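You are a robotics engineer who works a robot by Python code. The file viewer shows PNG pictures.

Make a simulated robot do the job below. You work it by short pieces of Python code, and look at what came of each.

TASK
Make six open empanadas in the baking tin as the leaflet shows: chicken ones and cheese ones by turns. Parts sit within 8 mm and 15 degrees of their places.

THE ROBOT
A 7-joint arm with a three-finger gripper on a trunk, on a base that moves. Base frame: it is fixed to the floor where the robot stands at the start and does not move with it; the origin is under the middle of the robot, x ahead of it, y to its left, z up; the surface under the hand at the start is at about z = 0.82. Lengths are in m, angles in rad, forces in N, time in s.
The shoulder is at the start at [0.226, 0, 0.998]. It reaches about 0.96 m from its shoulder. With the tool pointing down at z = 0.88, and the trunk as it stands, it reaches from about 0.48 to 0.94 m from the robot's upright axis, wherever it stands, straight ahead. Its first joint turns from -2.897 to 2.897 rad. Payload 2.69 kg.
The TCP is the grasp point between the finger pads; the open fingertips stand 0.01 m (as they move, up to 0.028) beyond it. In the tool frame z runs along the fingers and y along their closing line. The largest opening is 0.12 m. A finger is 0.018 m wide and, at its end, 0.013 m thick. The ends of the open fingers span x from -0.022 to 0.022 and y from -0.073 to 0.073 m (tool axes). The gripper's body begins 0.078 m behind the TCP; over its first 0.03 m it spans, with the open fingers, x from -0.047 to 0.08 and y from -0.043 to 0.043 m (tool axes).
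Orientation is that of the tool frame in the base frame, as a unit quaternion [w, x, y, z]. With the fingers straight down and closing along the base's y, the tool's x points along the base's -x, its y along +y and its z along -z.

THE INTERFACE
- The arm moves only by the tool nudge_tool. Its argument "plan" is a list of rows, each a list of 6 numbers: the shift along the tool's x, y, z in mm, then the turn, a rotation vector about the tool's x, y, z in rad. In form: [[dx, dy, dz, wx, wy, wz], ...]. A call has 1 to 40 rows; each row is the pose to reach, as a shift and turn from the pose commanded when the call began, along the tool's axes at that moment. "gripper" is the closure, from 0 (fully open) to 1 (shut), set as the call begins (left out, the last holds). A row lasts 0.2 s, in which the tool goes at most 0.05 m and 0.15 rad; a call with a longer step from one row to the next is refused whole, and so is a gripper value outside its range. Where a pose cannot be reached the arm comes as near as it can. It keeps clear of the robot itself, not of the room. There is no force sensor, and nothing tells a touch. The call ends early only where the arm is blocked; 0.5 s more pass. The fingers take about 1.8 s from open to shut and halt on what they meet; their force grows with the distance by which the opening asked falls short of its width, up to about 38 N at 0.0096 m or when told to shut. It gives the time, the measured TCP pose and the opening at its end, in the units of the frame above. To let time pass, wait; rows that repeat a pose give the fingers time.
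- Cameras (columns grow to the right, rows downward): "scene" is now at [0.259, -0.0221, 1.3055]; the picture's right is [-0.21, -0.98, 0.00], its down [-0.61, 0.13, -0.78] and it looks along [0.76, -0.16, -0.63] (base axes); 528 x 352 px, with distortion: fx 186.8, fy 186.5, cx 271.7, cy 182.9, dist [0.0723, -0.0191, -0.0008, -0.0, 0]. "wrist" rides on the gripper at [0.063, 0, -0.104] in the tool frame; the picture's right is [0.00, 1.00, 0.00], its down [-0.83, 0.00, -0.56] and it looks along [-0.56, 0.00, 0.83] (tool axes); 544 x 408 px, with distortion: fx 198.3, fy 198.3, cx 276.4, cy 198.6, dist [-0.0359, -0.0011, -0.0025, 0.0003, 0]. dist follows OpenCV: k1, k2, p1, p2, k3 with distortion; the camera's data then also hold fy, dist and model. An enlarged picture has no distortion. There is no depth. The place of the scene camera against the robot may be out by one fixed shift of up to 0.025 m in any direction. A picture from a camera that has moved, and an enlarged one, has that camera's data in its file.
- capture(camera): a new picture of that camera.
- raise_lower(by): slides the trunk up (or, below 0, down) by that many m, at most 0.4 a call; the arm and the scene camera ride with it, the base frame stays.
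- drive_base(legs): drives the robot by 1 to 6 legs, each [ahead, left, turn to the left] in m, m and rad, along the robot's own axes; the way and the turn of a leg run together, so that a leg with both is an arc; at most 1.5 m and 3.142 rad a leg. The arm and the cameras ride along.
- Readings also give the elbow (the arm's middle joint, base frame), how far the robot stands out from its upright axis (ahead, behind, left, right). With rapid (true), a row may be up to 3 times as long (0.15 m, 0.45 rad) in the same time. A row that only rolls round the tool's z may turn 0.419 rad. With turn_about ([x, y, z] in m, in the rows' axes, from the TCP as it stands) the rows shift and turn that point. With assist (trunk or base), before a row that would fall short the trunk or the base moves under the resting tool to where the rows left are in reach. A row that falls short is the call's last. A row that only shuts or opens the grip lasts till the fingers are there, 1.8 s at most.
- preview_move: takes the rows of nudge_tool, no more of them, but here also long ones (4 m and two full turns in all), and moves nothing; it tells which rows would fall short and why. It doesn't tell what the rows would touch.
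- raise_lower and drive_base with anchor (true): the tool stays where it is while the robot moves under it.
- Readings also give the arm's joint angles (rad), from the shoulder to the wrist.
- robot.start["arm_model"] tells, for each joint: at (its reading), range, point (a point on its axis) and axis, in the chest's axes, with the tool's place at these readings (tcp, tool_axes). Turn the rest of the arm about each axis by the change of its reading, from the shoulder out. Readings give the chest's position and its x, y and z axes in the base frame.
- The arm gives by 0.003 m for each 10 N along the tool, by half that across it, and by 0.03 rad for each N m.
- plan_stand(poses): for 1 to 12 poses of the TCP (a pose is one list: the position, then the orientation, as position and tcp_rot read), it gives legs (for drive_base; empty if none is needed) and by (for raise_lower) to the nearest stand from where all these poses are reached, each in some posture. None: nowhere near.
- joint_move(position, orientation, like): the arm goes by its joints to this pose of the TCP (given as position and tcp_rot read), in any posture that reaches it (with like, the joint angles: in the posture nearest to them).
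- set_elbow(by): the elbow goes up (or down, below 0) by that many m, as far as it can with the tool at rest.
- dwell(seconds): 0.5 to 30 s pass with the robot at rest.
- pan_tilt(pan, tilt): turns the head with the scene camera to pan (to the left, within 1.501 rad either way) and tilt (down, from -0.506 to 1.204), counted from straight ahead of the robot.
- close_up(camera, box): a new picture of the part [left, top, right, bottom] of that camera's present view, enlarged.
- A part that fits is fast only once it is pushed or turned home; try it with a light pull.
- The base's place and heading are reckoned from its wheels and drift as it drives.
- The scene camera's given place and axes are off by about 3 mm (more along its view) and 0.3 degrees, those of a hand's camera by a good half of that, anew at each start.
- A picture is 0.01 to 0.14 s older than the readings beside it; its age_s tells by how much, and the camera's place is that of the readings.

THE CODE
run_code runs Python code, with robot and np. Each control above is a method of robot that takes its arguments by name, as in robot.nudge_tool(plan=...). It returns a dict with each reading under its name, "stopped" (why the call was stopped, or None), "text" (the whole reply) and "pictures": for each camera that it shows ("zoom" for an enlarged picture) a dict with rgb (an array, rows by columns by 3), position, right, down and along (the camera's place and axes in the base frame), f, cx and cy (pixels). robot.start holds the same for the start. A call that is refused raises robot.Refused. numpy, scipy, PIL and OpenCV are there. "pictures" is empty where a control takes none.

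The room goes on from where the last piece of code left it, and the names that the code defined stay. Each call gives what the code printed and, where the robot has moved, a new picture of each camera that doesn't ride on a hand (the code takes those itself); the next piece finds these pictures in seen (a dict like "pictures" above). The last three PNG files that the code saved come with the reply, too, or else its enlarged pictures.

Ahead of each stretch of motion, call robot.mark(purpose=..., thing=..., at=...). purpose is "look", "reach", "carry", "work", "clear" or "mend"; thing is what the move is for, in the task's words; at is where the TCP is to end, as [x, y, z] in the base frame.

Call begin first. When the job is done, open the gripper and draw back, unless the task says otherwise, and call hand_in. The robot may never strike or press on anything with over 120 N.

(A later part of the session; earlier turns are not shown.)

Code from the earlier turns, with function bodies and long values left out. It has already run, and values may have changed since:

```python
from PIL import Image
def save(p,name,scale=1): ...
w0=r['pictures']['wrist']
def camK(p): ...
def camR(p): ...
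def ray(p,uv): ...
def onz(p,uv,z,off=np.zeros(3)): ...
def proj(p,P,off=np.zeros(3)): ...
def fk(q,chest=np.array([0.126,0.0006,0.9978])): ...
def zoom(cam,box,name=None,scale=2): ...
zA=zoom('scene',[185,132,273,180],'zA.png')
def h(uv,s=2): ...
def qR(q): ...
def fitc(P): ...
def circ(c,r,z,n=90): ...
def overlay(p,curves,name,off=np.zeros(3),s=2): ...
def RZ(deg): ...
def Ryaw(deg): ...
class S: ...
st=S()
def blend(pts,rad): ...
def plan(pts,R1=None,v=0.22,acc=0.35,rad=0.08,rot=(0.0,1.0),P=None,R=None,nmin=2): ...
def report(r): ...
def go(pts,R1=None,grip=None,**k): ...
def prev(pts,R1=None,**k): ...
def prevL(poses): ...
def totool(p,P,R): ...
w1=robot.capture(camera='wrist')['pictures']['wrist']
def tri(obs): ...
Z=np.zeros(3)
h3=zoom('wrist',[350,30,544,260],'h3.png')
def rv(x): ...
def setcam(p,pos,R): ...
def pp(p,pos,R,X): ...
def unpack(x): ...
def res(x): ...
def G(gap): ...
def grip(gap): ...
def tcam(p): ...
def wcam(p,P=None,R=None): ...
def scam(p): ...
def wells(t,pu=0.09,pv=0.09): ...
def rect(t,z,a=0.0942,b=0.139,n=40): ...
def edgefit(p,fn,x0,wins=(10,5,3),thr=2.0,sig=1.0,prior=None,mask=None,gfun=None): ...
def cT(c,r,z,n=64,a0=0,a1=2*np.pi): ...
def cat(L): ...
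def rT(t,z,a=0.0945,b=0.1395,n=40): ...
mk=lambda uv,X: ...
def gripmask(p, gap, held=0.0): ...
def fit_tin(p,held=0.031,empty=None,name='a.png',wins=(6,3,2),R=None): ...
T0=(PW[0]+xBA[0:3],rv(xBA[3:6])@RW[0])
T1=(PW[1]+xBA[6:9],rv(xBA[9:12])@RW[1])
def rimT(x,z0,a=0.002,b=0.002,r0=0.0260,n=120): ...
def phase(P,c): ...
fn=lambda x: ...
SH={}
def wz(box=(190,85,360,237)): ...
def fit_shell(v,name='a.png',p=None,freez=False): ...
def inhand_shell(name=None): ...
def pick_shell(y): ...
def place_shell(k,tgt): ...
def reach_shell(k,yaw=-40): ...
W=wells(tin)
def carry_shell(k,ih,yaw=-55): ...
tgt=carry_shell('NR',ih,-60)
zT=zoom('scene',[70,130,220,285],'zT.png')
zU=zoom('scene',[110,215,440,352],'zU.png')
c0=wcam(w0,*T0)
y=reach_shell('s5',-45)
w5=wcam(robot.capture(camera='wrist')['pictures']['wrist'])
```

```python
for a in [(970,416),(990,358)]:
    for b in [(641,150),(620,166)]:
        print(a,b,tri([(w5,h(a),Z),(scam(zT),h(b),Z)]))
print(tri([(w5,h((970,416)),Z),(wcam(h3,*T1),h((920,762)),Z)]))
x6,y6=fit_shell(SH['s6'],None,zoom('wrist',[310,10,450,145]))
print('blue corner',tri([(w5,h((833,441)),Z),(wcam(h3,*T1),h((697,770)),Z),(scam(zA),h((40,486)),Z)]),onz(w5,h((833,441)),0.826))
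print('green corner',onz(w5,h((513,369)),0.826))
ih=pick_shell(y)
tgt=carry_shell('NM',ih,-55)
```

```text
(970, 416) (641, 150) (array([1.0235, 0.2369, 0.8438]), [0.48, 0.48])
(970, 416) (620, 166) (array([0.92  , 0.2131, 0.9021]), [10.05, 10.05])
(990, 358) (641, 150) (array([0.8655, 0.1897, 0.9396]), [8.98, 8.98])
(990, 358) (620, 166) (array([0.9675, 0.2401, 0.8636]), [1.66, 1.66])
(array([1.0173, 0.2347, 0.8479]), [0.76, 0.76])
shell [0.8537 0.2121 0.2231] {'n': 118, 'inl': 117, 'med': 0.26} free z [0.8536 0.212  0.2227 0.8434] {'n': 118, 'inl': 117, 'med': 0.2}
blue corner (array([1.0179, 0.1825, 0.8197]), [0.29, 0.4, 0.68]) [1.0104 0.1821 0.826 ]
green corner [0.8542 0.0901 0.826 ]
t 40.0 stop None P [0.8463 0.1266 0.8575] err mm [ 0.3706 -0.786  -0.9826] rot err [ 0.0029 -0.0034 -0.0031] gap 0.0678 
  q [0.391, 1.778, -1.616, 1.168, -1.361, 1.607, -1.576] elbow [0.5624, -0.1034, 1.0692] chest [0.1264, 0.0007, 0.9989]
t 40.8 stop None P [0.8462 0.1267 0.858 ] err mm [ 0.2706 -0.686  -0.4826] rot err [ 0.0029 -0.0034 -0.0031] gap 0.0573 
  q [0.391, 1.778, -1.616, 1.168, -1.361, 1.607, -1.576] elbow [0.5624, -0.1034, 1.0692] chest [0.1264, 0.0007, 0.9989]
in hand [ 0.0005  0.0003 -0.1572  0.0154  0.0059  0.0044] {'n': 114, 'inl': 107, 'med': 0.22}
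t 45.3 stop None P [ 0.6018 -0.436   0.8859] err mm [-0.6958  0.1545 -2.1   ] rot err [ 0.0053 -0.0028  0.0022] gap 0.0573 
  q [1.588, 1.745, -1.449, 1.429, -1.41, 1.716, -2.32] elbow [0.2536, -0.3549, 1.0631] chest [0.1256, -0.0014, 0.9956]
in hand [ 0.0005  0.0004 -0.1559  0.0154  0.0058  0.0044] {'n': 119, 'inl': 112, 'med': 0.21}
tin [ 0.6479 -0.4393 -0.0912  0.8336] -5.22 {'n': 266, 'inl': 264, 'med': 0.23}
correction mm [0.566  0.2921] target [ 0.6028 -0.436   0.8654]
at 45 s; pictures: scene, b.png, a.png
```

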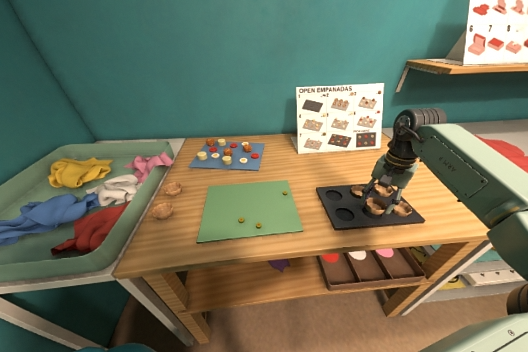

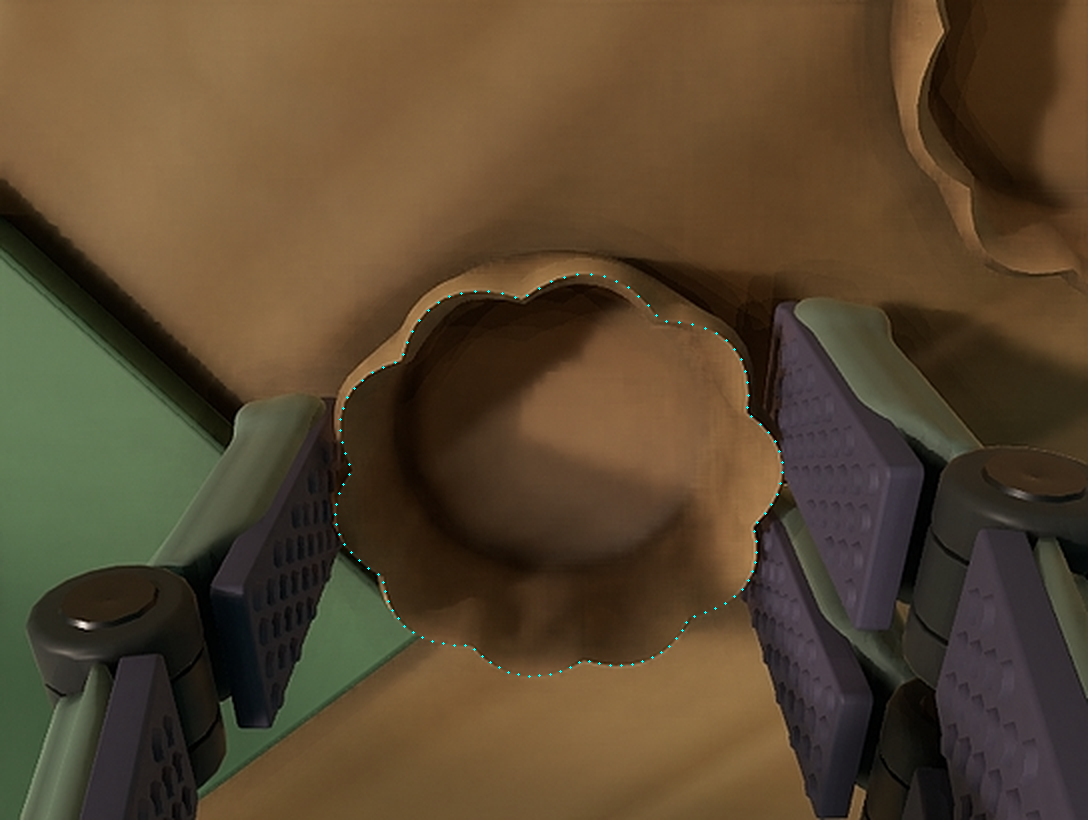

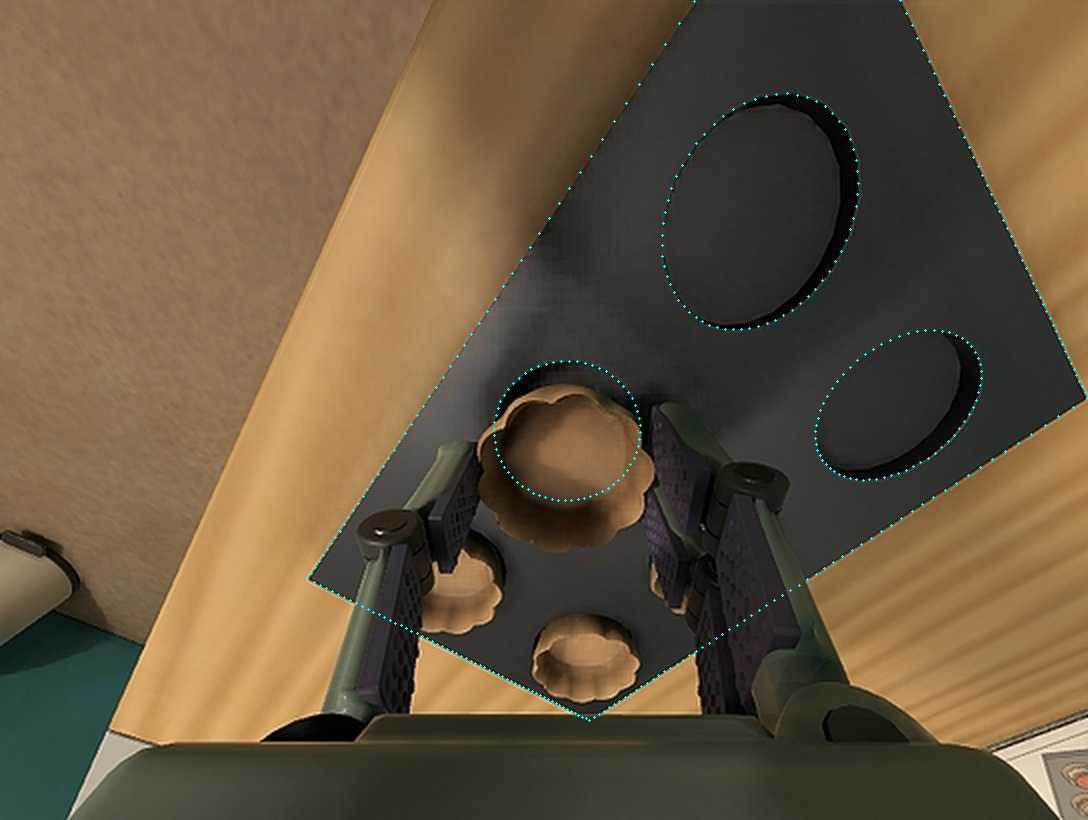

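```python
SH['s6']=y6.copy();SH['s4'][:]=[0.7438,0.2218,0.168,0.8433]
place_shell('NM',tgt)
y=reach_shell('s6',-75)
w6=wcam(robot.capture(camera='wrist')['pictures']['wrist']);save(w6,'w6.png',2)
```

```text
t 46.4 stop None P [ 0.6025 -0.4368  0.863 ] err mm [-0.3354 -0.8208 -2.3745] rot err [ 0.0045 -0.0001 -0.0005] gap 0.0573 
  q [1.592, 1.717, -1.473, 1.445, -1.433, 1.686, -2.313] elbow [0.2522, -0.3558, 1.0553] chest [0.1256, -0.0014, 0.9956]
in hand [0.0005 0.0004 0.4726 0.0154 0.0069 0.0038] {'n': 119, 'inl': 115, 'med': 0.24}
tin [ 0.6475 -0.4392 -0.0911  0.8336] -5.22 {'n': 203, 'inl': 203, 'med': 0.24}
seat: off mm [-0.1825  0.2865] rim above tin 0.01634369699607885
t 47.2 stop None P [ 0.6026 -0.4368  0.8634] err mm [-0.2354 -0.8208 -1.9745] rot err [0.     0.     0.0013] gap 0.0675 
  q [1.592, 1.717, -1.473, 1.449, -1.435, 1.684, -2.311] elbow [0.2515, -0.3567, 1.0534] chest [0.1256, -0.0014, 0.9956]
t 51.7 stop None P [0.8524 0.2118 0.8867] err mm [-1.181  -0.1526 -1.7165] rot err [0.0008 0.0044 0.002 ] gap 0.0675 
  q [0.148, 1.829, -1.667, 0.934, -1.304, 1.649, -1.049] elbow [0.5747, -0.0163, 1.0845] chest [0.1256, -0.0014, 0.9959]
shell [0.8545 0.2103 0.2199] {'n': 116, 'inl': 114, 'med': 0.22} free z [0.8545 0.2102 0.2194 0.8433] {'n': 116, 'inl': 113, 'med': 0.22}
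at 52 s; pictures: scene, c.png, a.png, w6.png
```

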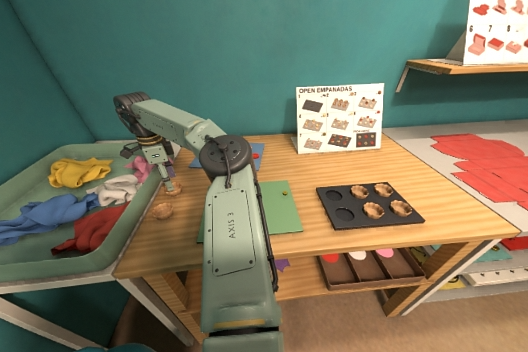

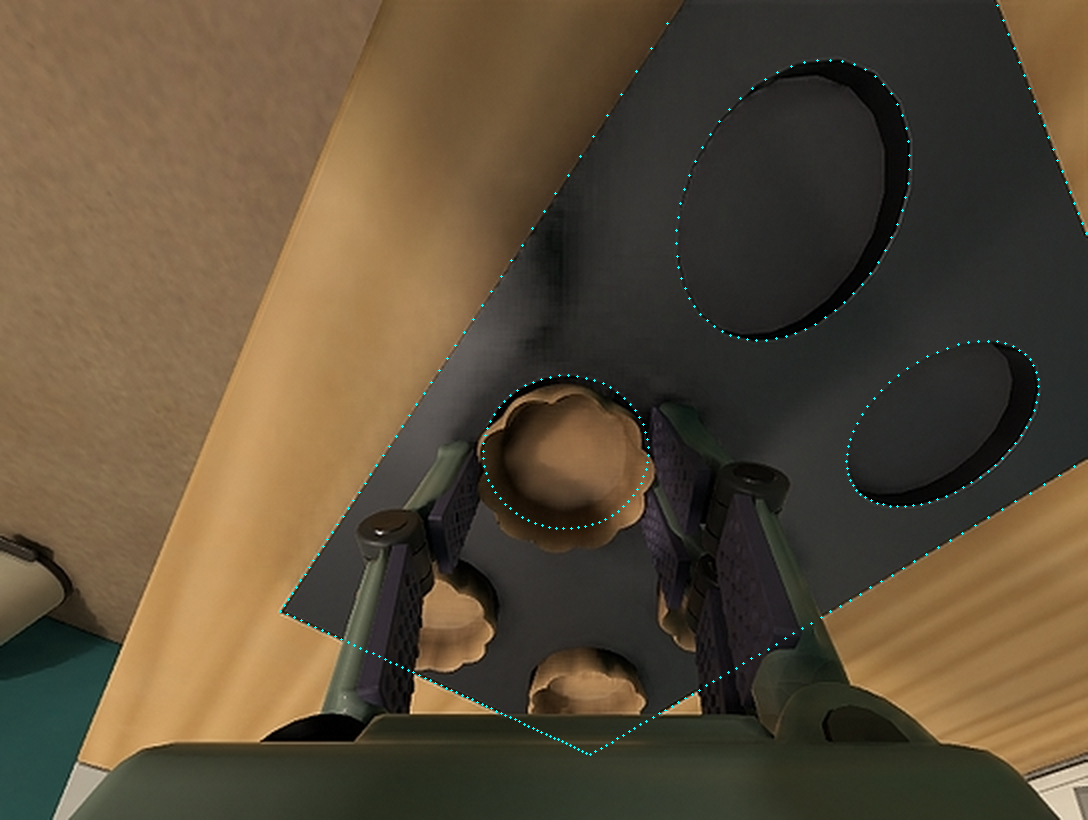

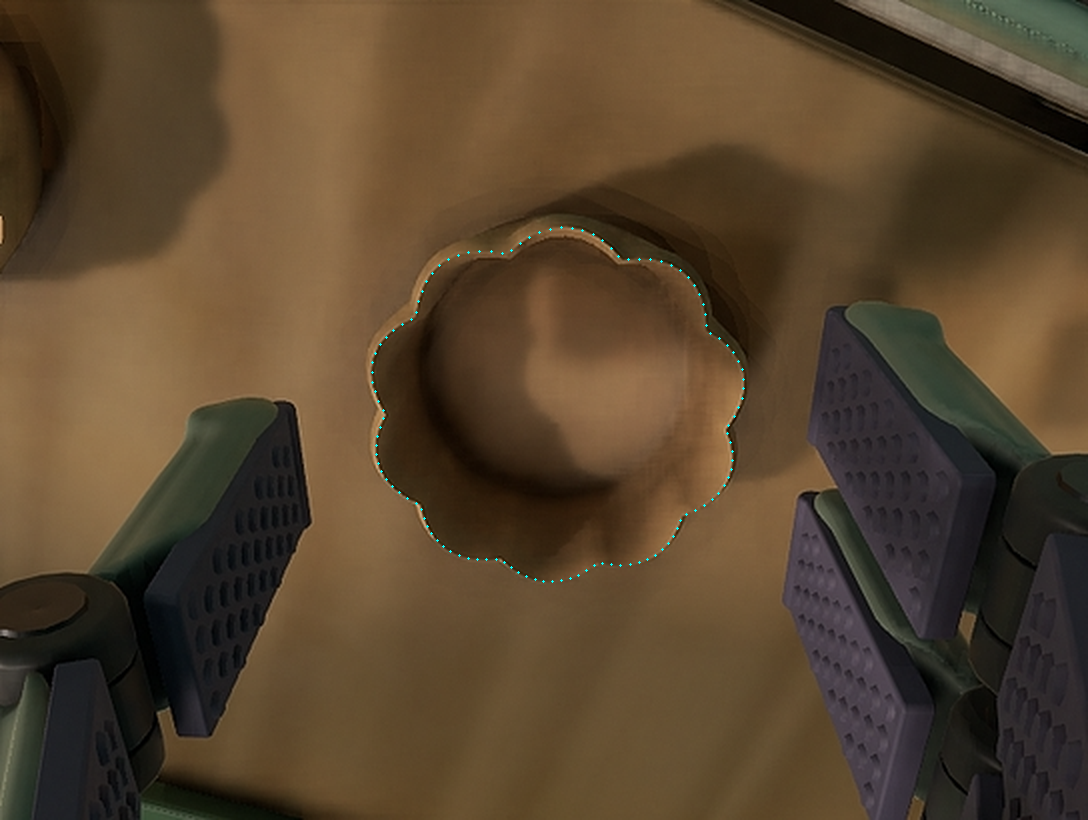

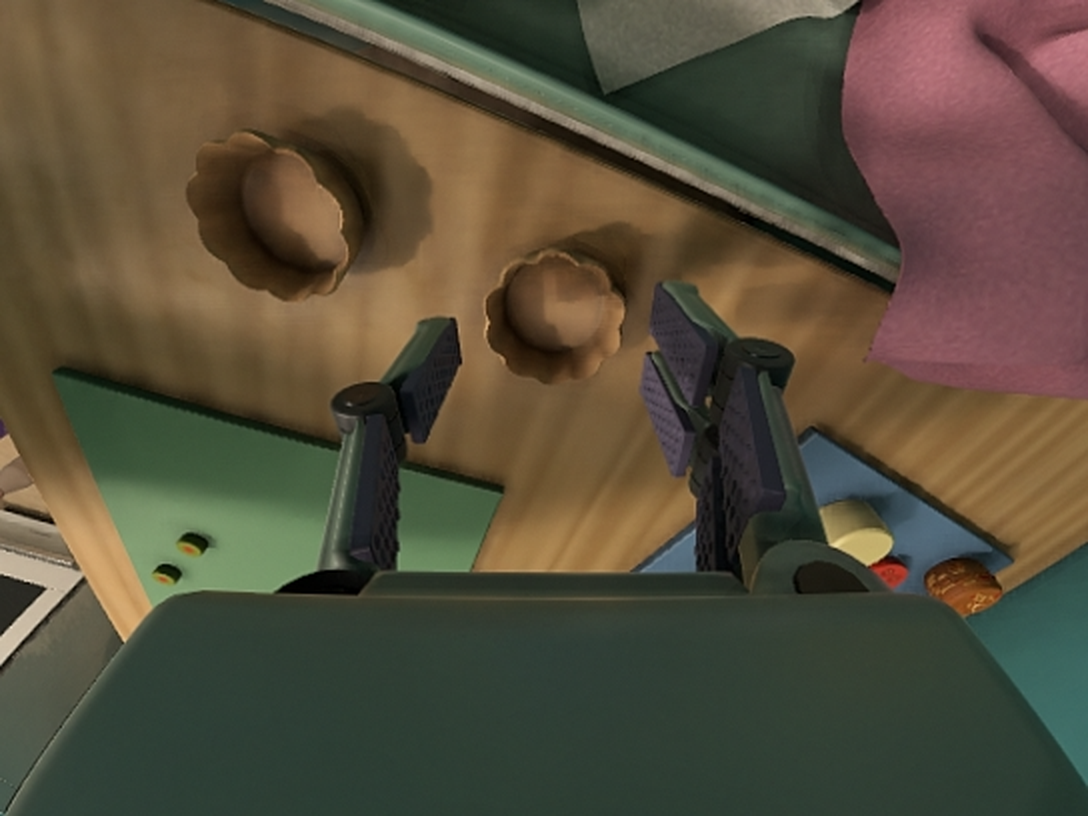

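```python
w6z=wcam(zoom('wrist',[390,205,520,320],'w6z.png'))
ih=pick_shell(y)
tgt=carry_shell('FL',ih,-65)
```

```text
t 52.8 stop None P [0.8546 0.2094 0.8588] err mm [ 0.0642 -0.8384  0.3138] rot err [0.0012 0.0016 0.002 ] gap 0.0675 
  q [0.162, 1.791, -1.682, 0.963, -1.323, 1.607, -1.04] elbow [0.5773, -0.0204, 1.0718] chest [0.1255, -0.0014, 0.9959]
t 53.6 stop None P [0.8547 0.2094 0.8588] err mm [ 0.1642 -0.8384  0.3138] rot err [0.0012 0.0016 0.002 ] gap 0.0568 
  q [0.162, 1.791, -1.682, 0.963, -1.323, 1.607, -1.04] elbow [0.5773, -0.0204, 1.0718] chest [0.1256, -0.0014, 0.9959]
in hand [ 0.0012 -0.0001  0.3512  0.0157 -0.0021  0.0033] {'n': 116, 'inl': 110, 'med': 0.24}
t 57.9 stop None P [ 0.7012 -0.356   0.8866] err mm [ 0.2293 -0.7115 -1.4   ] rot err [-0.0055 -0.0012  0.0012] gap 0.0568 
  q [1.332, 1.791, -1.513, 1.349, -1.372, 1.674, -1.974] elbow [0.3428, -0.3339, 1.0788] chest [0.1271, -0.0002, 0.999]
in hand [ 0.0011 -0.0001  0.3517  0.0157 -0.0024 -0.0004] {'n': 115, 'inl': 113, 'med': 0.24}
tin [ 0.6468 -0.4384 -0.0892  0.8316] -5.11 {'n': 249, 'inl': 241, 'med': 0.26}
correction mm [-0.7906  1.4964] target [ 0.7005 -0.3544  0.8637]
at 58 s; pictures: scene, w6z.png, b.png, a.png
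```

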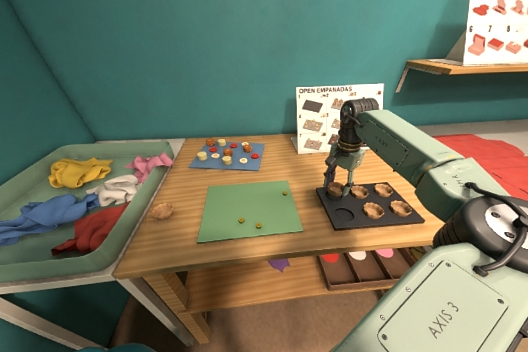

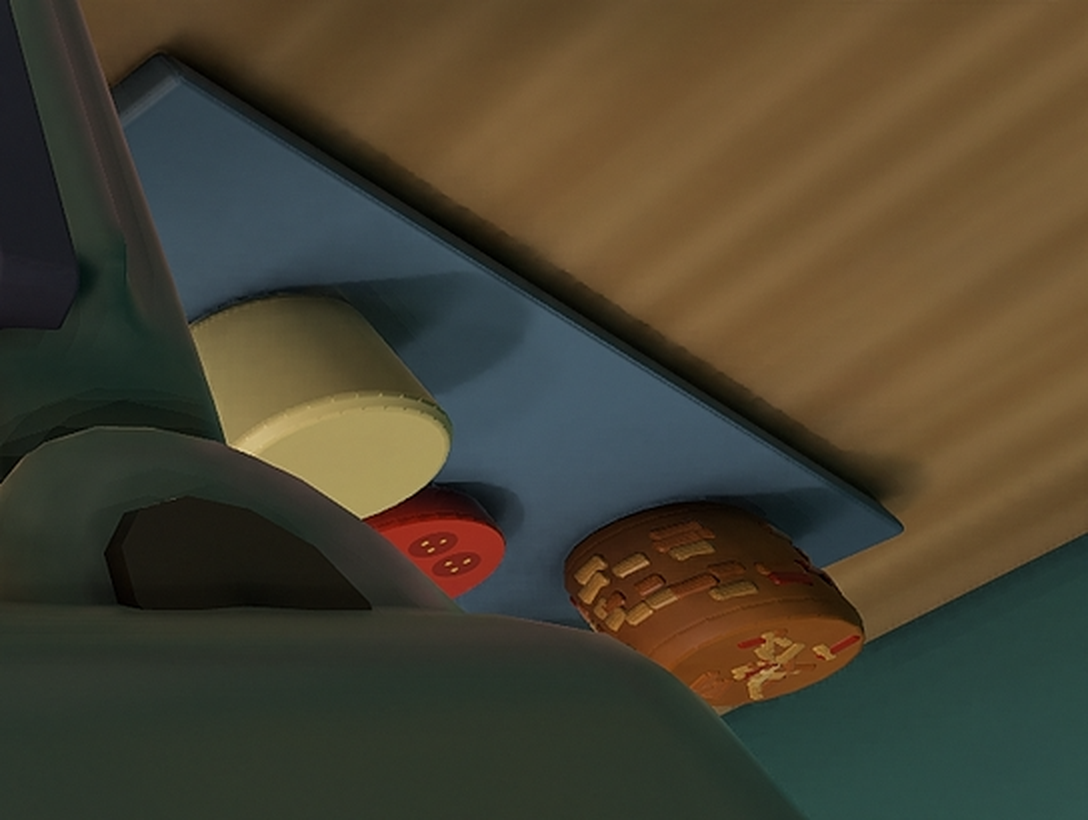

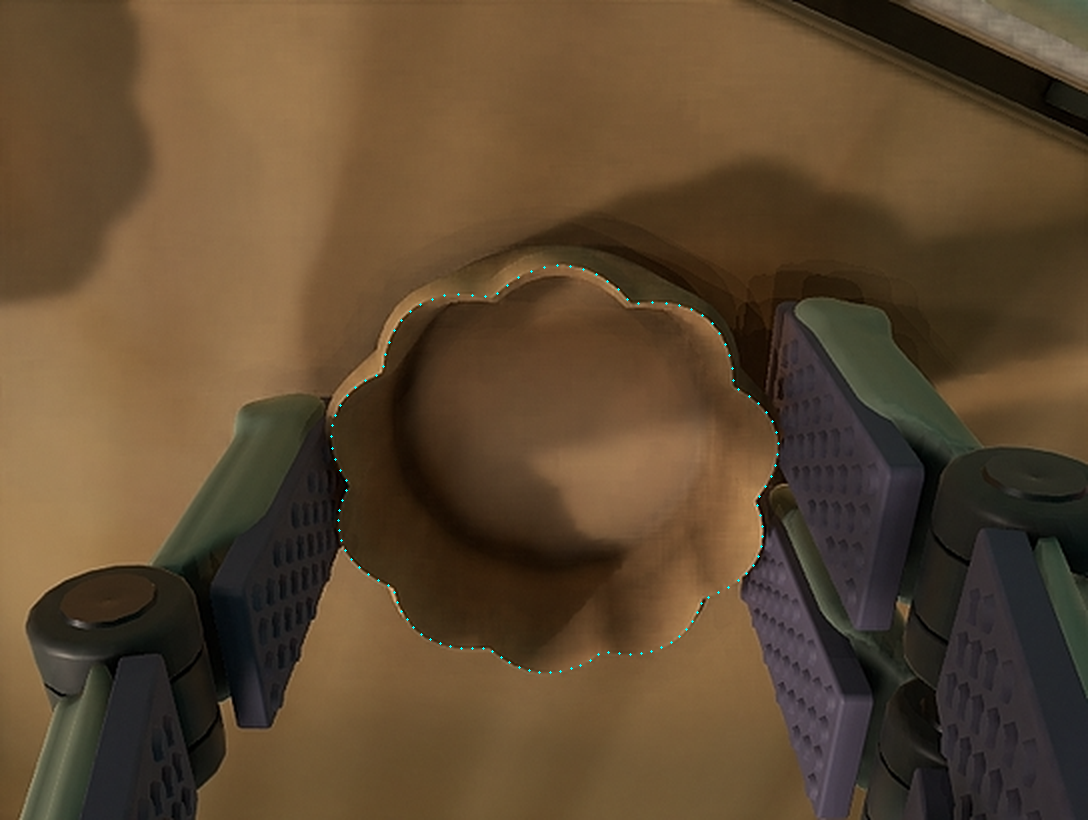

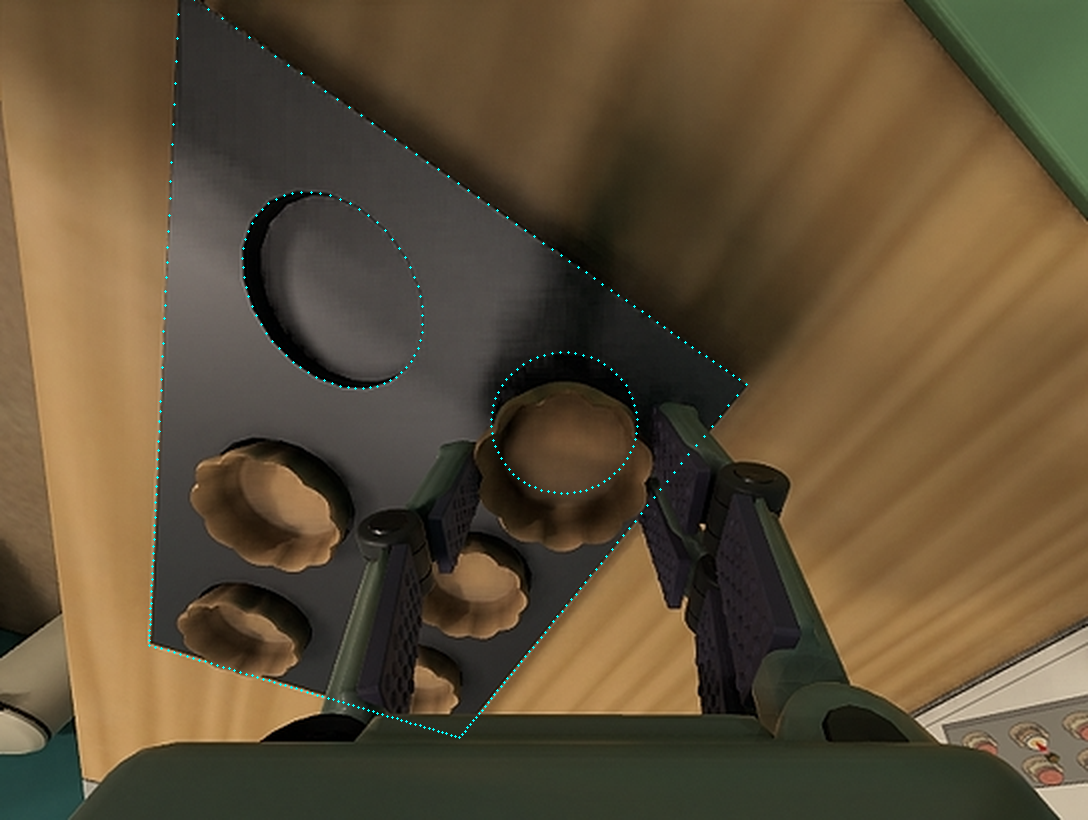

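```python
tgt[2]=0.8645
place_shell('FL',tgt)
y=reach_shell('s4',-75)
```

```text
t 58.9 stop None P [ 0.7018 -0.3556  0.8641] err mm [ 1.3037 -1.2093 -0.4   ] rot err [-0.0044  0.0005  0.0012] gap 0.0568 
  q [1.34, 1.761, -1.536, 1.375, -1.395, 1.641, -1.963] elbow [0.3388, -0.3362, 1.0668] chest [0.1271, -0.0002, 0.999]
in hand [ 0.0012 -0.0001  0.3514  0.0157 -0.0026 -0.0015] {'n': 113, 'inl': 111, 'med': 0.24}
tin [ 0.6472 -0.4383 -0.0885  0.8317] -5.07 {'n': 215, 'inl': 197, 'med': 0.27}
seat: off mm [0.0549 0.7463] rim above tin 0.017062263264941535
t 59.7 stop None P [ 0.702  -0.3555  0.864 ] err mm [ 1.5037 -1.1093 -0.5   ] rot err [-0.0011 -0.0017  0.0028] gap 0.0676 
  q [1.34, 1.759, -1.534, 1.374, -1.393, 1.642, -1.965] elbow [0.3383, -0.3374, 1.0646] chest [0.1271, -0.0002, 0.999]
t 64.0 stop None P [0.7447 0.2211 0.8879] err mm [ 0.9 -0.7 -0.4] rot err [-0.0004  0.0028  0.002 ] gap 0.0676 
  q [0.36, 1.895, -1.602, 1.484, -1.241, 1.571, -0.717] elbow [0.5578, -0.0875, 1.1131] chest [0.1271, -0.0002, 0.9994]
shell [0.7433 0.2208 0.7938] {'n': 118, 'inl': 116, 'med': 0.24} free z [0.7433 0.2207 0.7936 0.8432] {'n': 118, 'inl': 117, 'med': 0.24}
at 64 s; pictures: scene, c.png, a.png
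```

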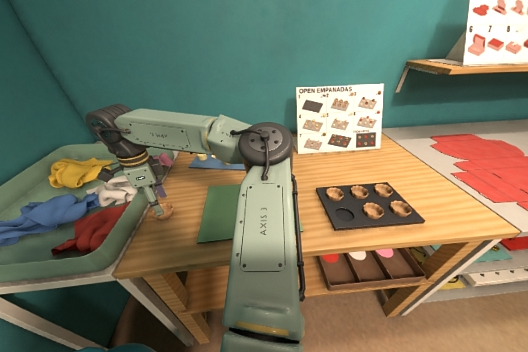

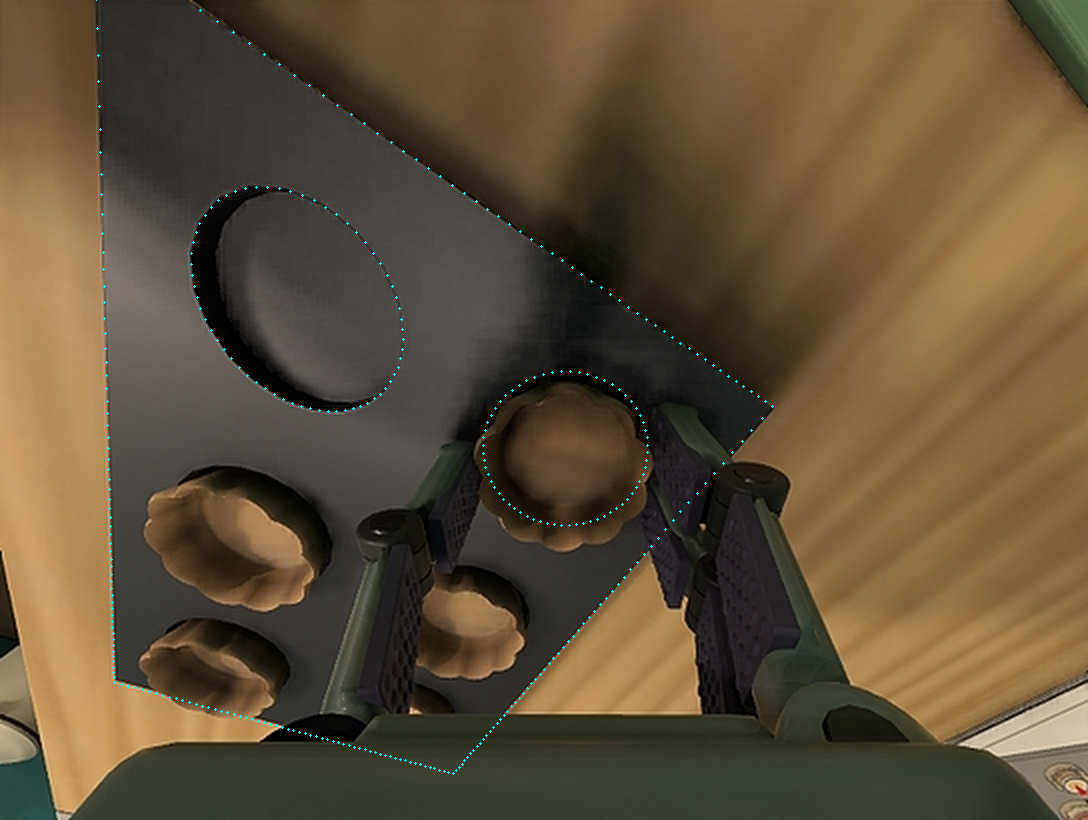

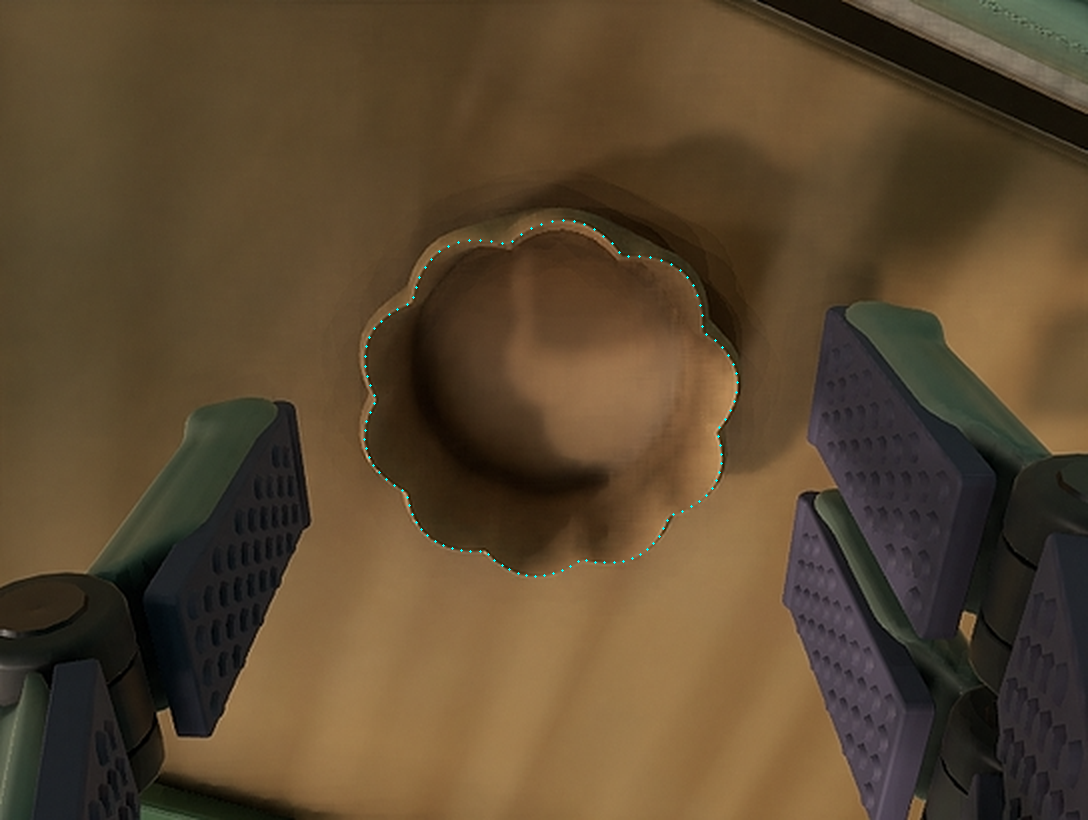

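```python
ih=pick_shell(y)
tgt=carry_shell('NL',ih,-60)
```

```text
t 65.1 stop None P [0.7443 0.2205 0.8575] err mm [ 1.0318 -0.2216 -0.8536] rot err [-0.0004  0.0028  0.002 ] gap 0.0676 
  q [0.37, 1.859, -1.634, 1.517, -1.276, 1.527, -0.703] elbow [0.5614, -0.0914, 1.0998] chest [0.1271, -0.0002, 0.9994]
t 65.9 stop None P [0.7444 0.2203 0.8576] err mm [ 1.1318 -0.4216 -0.7536] rot err [-0.0004  0.0028  0.002 ] gap 0.0567 
  q [0.37, 1.859, -1.634, 1.517, -1.276, 1.527, -0.703] elbow [0.5614, -0.0914, 1.0998] chest [0.1271, -0.0002, 0.9994]
in hand [ 0.0009 -0.0001  0.4169  0.0149  0.0001  0.0023] {'n': 116, 'inl': 114, 'med': 0.12}
t 70.1 stop None P [ 0.6115 -0.3478  0.8876] err mm [ 0.1735 -1.1414 -0.4   ] rot err [ 0.002   0.0035 -0.0018] gap 0.0567 
  q [1.59, 1.765, -1.422, 1.676, -1.36, 1.698, -1.979] elbow [0.2541, -0.3519, 1.0713] chest [0.1251, 0.0002, 0.9973]
in hand [ 0.0009 -0.0001 -0.212   0.0149 -0.0048  0.0002] {'n': 113, 'inl': 112, 'med': 0.21}
tin [ 0.648  -0.44   -0.0896  0.8319] -5.13 {'n': 107, 'inl': 104, 'med': 0.25}
correction mm [ 0.4849 -0.3674] target [ 0.6116 -0.3469  0.8632]
at 70 s; pictures: scene, b.png, a.png
```

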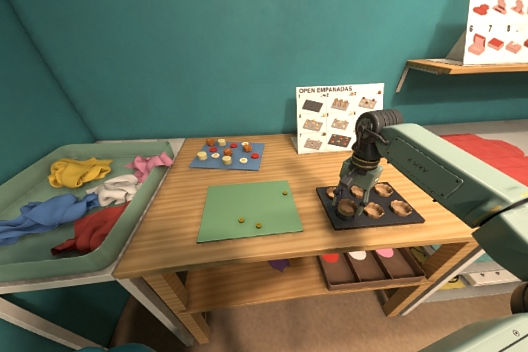

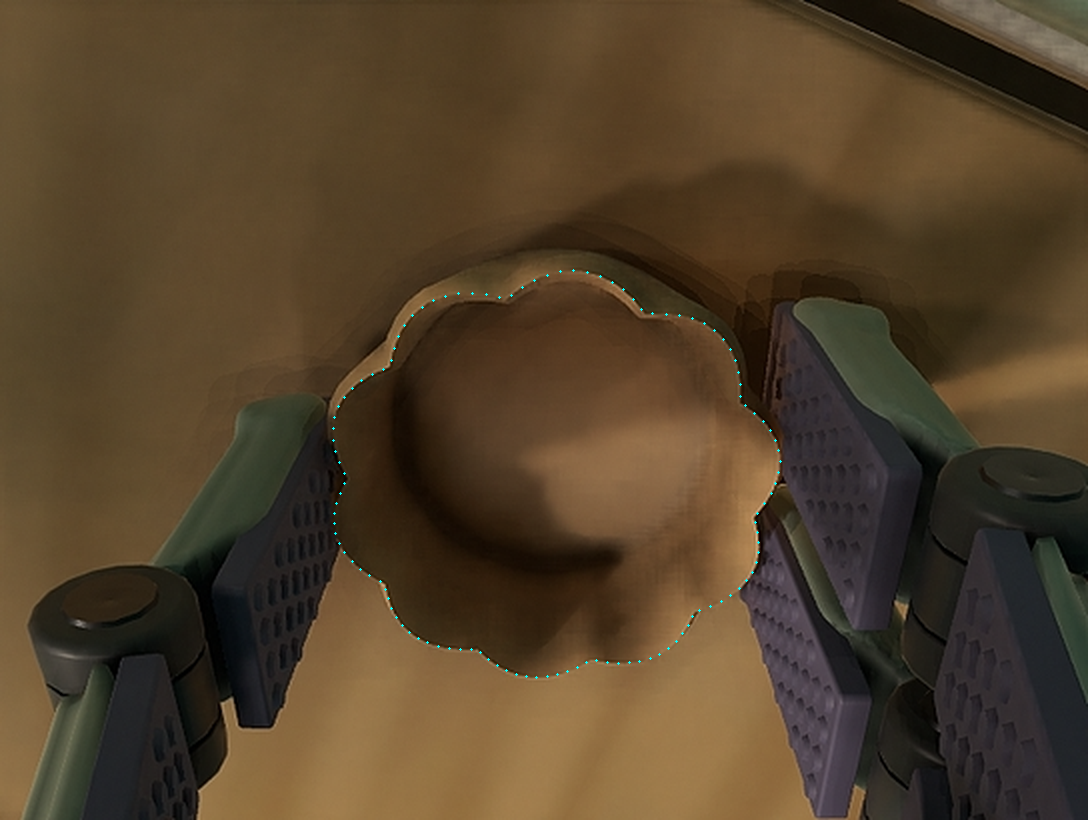

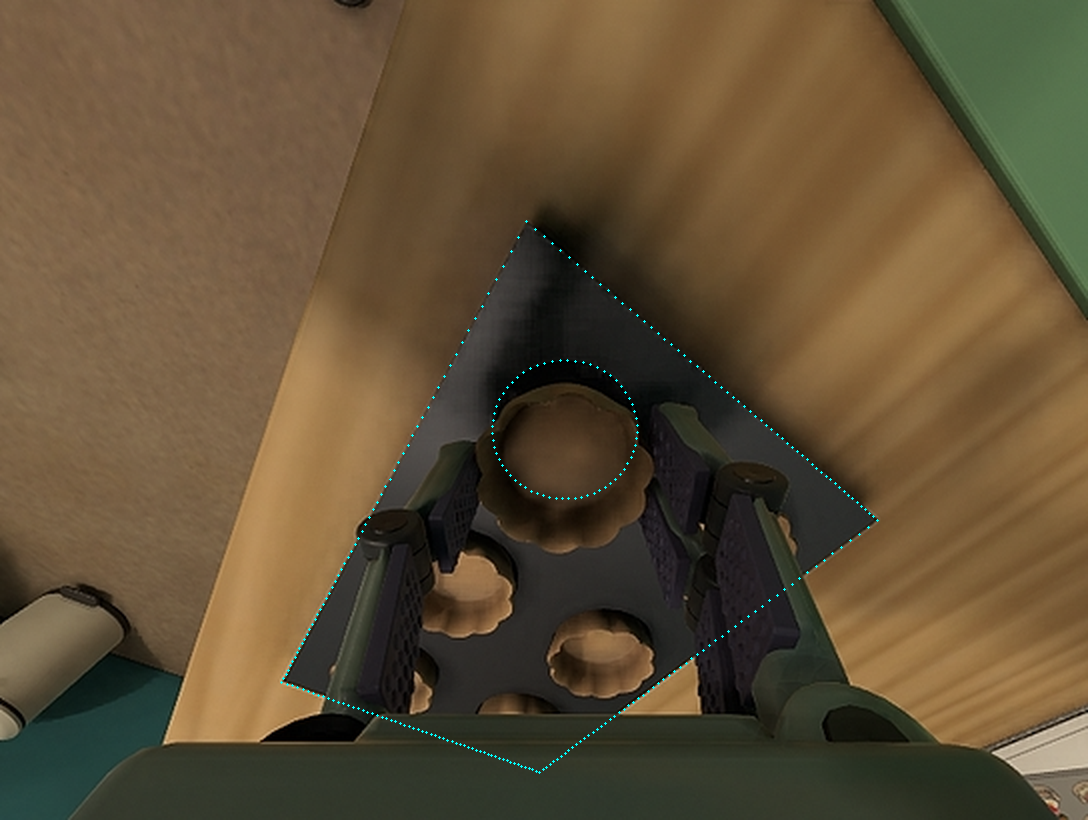

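```python
tgt[2]=0.8638
place_shell('NL',tgt)
seat=fit_shell(np.r_[W['NL'],0,0.849],'b.png')
zB1=scam(zoom('scene',[183,128,271,187]))
def cylT(p,c,r,z0,z1,rt=None,n=48):
    # top circle, near half of the bottom circle, and the two sides
    o=np.array(p['position']);d=o[:2]-c[:2];D=np.linalg.norm(d);a=np.arctan2(d[1],d[0]);L=[cT(c,r if rt is None else rt,z1,n)]
    if D>r*1.2:
        b=np.arccos(r/D);L.append(cT(c,r,z0,n//2,a-b*0.95,a+b*0.95))
    else: L.append(cT(c,r,z0,n//2,a-0.1,a+0.1))
    return cat(L)
ZB=0.825
IT={}
px={'ck1':(327,148),'ck2':(531,261),'ck3':(767,214),'ch1':(224,307),'ch2':(519,356),'ch3':(458,147),'eg1':(384,326),'eg2':(717,382),'eg3':(738,185),'to1':(358,249),'to2':(602,201),'to3':(857,324)}
for k,uv in px.items():
    hh=0.03 if k[0]=='c' else 0.008
    IT[k]=onz(zB1,h(uv),ZB+hh);print(k,IT[k])
overlay(zB1,[cylT(zB1,v,0.02 if k[0]=='c' else 0.018,ZB,v[2])[0] for k,v in IT.items()],'a.png')
print(onz(zB1,h([(66,464),(902,500),(971,182)]),ZB))
print(tri([(w6z,h((181,80)),Z),(zB1,h((66,464)),Z)]),onz(w6z,h([(181,80),(903,529)]),ZB))
```

```text
t 71.5 stop None P [ 0.6118 -0.3487  0.8648] err mm [ 0.1825 -1.8209  1.    ] rot err [ 0.003   0.0052 -0.0028] gap 0.0567 
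  q [1.595, 1.733, -1.456, 1.695, -1.393, 1.667, -1.974] elbow [0.2515, -0.3543, 1.0606] chest [0.1251, 0.0002, 0.9973]
in hand [ 0.0009 -0.0001  0.4154  0.0149 -0.0042 -0.0006] {'n': 118, 'inl': 116, 'med': 0.23}
tin [ 0.6488 -0.4392 -0.0875  0.8325] -5.02 {'n': 83, 'inl': 82, 'med': 0.04}
seat: off mm [0.7025 0.6057] rim above tin 0.01646918353794702
t 72.1 stop None P [ 0.6119 -0.3487  0.8646] err mm [ 0.2825 -1.8209  0.8   ] rot err [ 0.003   0.0052 -0.0028] gap 0.0685 
  q [1.595, 1.733, -1.456, 1.693, -1.393, 1.667, -1.976] elbow [0.2506, -0.3559, 1.0594] chest [0.1251, 0.0002, 0.9973]
shell [ 0.6103 -0.3449  0.3976] {'n': 91, 'inl': 72, 'med': 0.5} free z [ 0.6108 -0.3457  0.4042  0.8479] {'n': 101, 'inl': 84, 'med': 0.3}
ck1 [1.1886 0.0881 0.855 ]
ck2 [1.0715 0.0064 0.855 ]
ck3 [ 1.0909 -0.0883  0.855 ]
ch1 [1.0598 0.1215 0.855 ]
ch2 [1.0005 0.013  0.855 ]
ch3 [1.178  0.0336 0.855 ]
eg1 [1.0717 0.0665 0.833 ]
eg2 [ 1.0031 -0.0577  0.833 ]
eg3 [ 1.1618 -0.0819  0.833 ]
to1 [1.1376 0.0782 0.833 ]
to2 [ 1.1592 -0.0232  0.833 ]
to3 [ 1.0345 -0.1158  0.833 ]
[[ 1.0094  0.1805  0.825 ]
 [ 0.9228 -0.1156  0.825 ]
 [ 1.1589 -0.1841  0.825 ]]
(array([1.0115, 0.1803, 0.8256]), [1.71, 1.71]) [[1.0145 0.1787 0.825 ]
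 [1.2563 0.1078 0.825 ]]
at 72 s; pictures: scene, c.png, b.png, a.png
```

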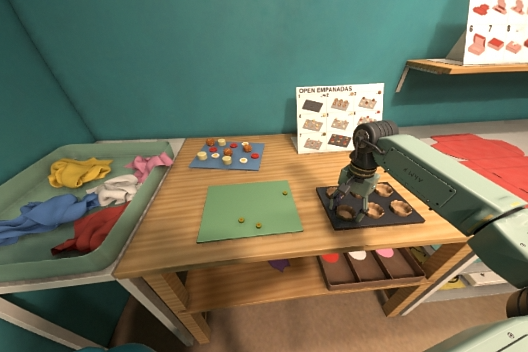

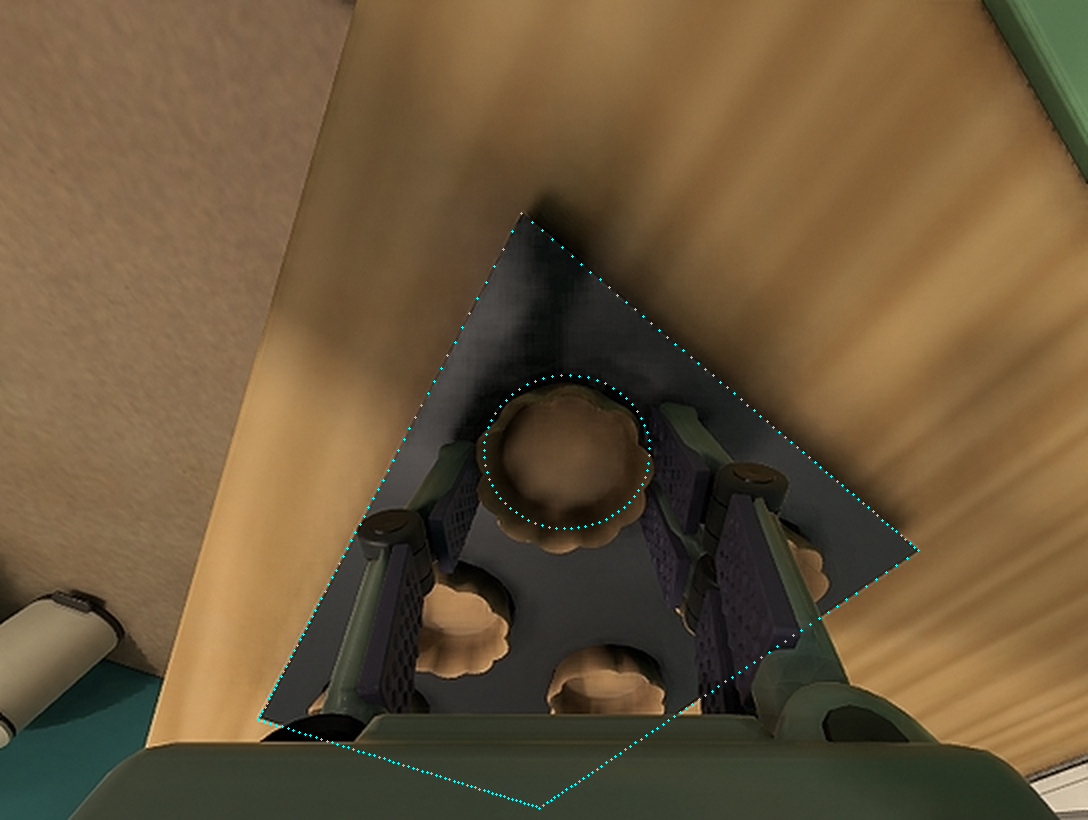

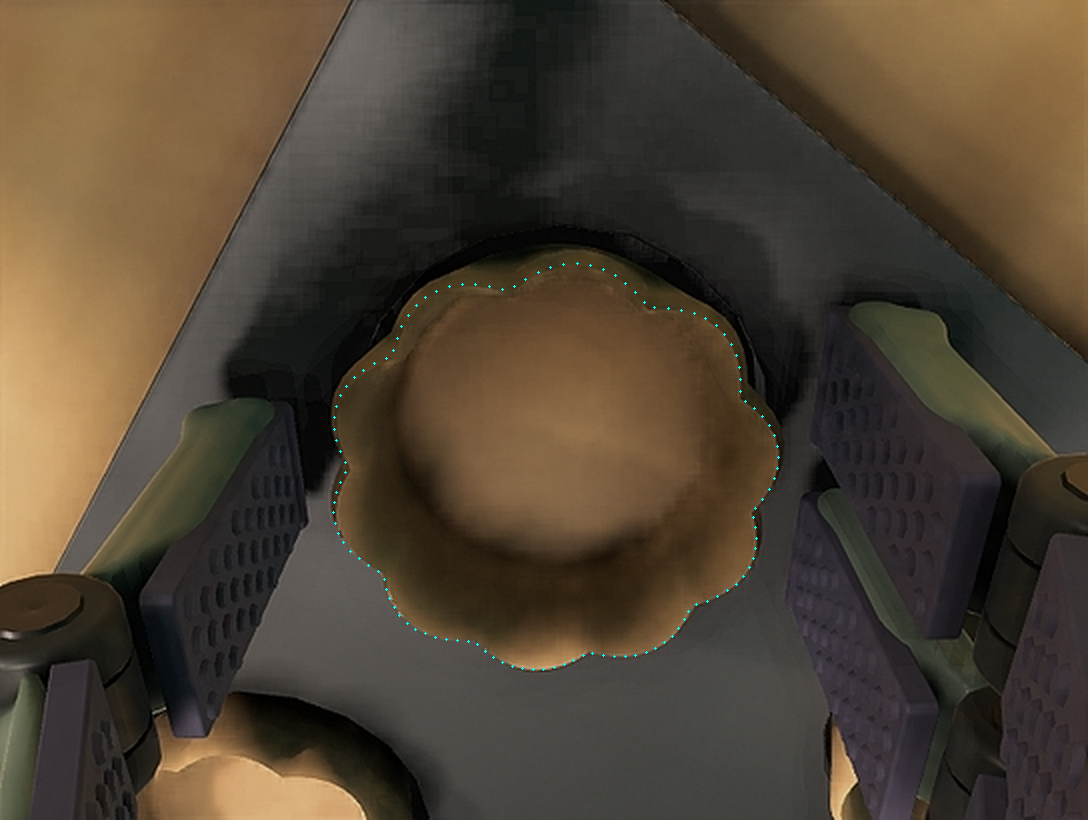

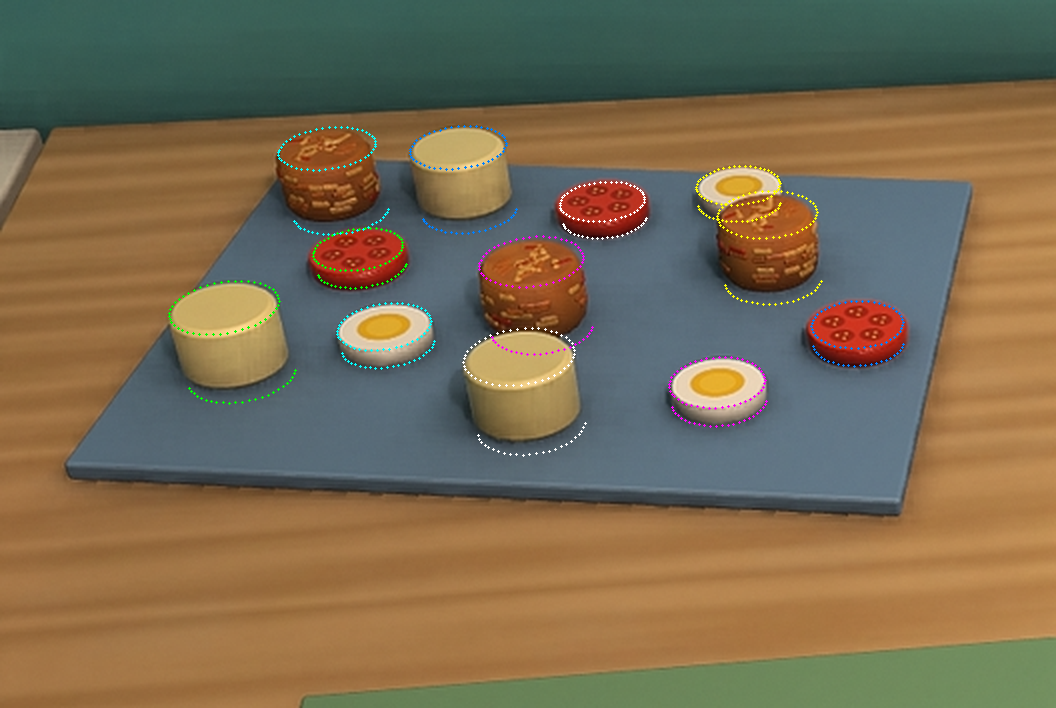

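```python
wq=wcam(robot.capture(camera='wrist')['pictures']['wrist']);save(wq,'wq.png',2)
c1=wcam(w1,*T1)
for z in (0,0.1,0.3,0.6): print(z,onz(c1,h([(280,25),(190,0)]),z).ravel())
Image.fromarray(w1['rgb'][:70,60:220]).resize((960,420),Image.LANCZOS).save('a.png')
for k,v in IT.items():
    if k[0]=='c':
        fn=lambda x:cylT(zB1,x[:2],x[2],ZB,ZB+x[3]-0.001)
        x,i=edgefit(zB1,fn,np.r_[onz(zB1,h(px[k]),ZB+0.024)[:2],0.02,0.024],wins=(3,2,2))
    else:
        fn=lambda x:cylT(zB1,x[:2],x[2],ZB,ZB+x[3])
        x,i=edgefit(zB1,fn,np.r_[onz(zB1,h(px[k]),ZB+0.007)[:2],0.018,0.007],wins=(3,2,2))
    print(k,x,i);IT[k]=x
qs=np.array(st.last['joint angles'])
for q4 in (0.035,0.1,0.2,0.3,0.5,2.5,2.565):
    q=qs.copy();q[3]=q4;t,R,pt=fk(q);print(q4,np.linalg.norm(pt[5]-pt[1]))
```

```text
0 [ 0.0929 -0.1494  0.     -0.0612 -0.236   0.    ]
0.1 [ 0.1436 -0.1256  0.1     0.0047 -0.2037  0.1   ]
0.3 [ 0.245  -0.078   0.3     0.1363 -0.1391  0.3   ]
0.6 [ 0.3971 -0.0066  0.6     0.3338 -0.0422  0.6   ]
ck1 [1.2003 0.0917 0.0195 0.0244] {'n': 64, 'inl': 59, 'med': 0.32}
ck2 [1.0827 0.0079 0.0196 0.0235] {'n': 65, 'inl': 56, 'med': 0.38}
ck3 [ 1.1002 -0.0883  0.0192  0.0248] {'n': 72, 'inl': 63, 'med': 0.28}
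ch1 [1.0723 0.1247 0.02   0.0227] {'n': 72, 'inl': 69, 'med': 0.22}
ch2 [1.0115 0.0143 0.02   0.0227] {'n': 72, 'inl': 72, 'med': 0.25}
ch3 [1.1927 0.0353 0.02   0.0228] {'n': 72, 'inl': 69, 'med': 0.25}
eg1 [1.0756 0.067  0.0175 0.0053] {'n': 72, 'inl': 70, 'med': 0.24}
eg2 [ 1.0075 -0.0583  0.0176  0.0048] {'n': 70, 'inl': 68, 'med': 0.26}
eg3 [ 1.1681 -0.0826  0.0175  0.0044] {'n': 63, 'inl': 53, 'med': 0.22}
to1 [1.1372 0.0786 0.0194 0.0075] {'n': 70, 'inl': 66, 'med': 0.07}
to2 [ 1.1604 -0.0229  0.0192  0.0075] {'n': 71, 'inl': 69, 'med': 0.22}
to3 [ 1.0347 -0.1156  0.0193  0.0075] {'n': 72, 'inl': 69, 'med': 0.18}
0.035 0.7211080260061359
0.1 0.7226092768881054
0.2 0.7234283373602258
0.3 0.7224392037563063
0.5 0.7150507569601732
2.5 0.2939583823609518
2.565 0.27232396625713234
at 72 s; pictures: wq.png, a.png
```

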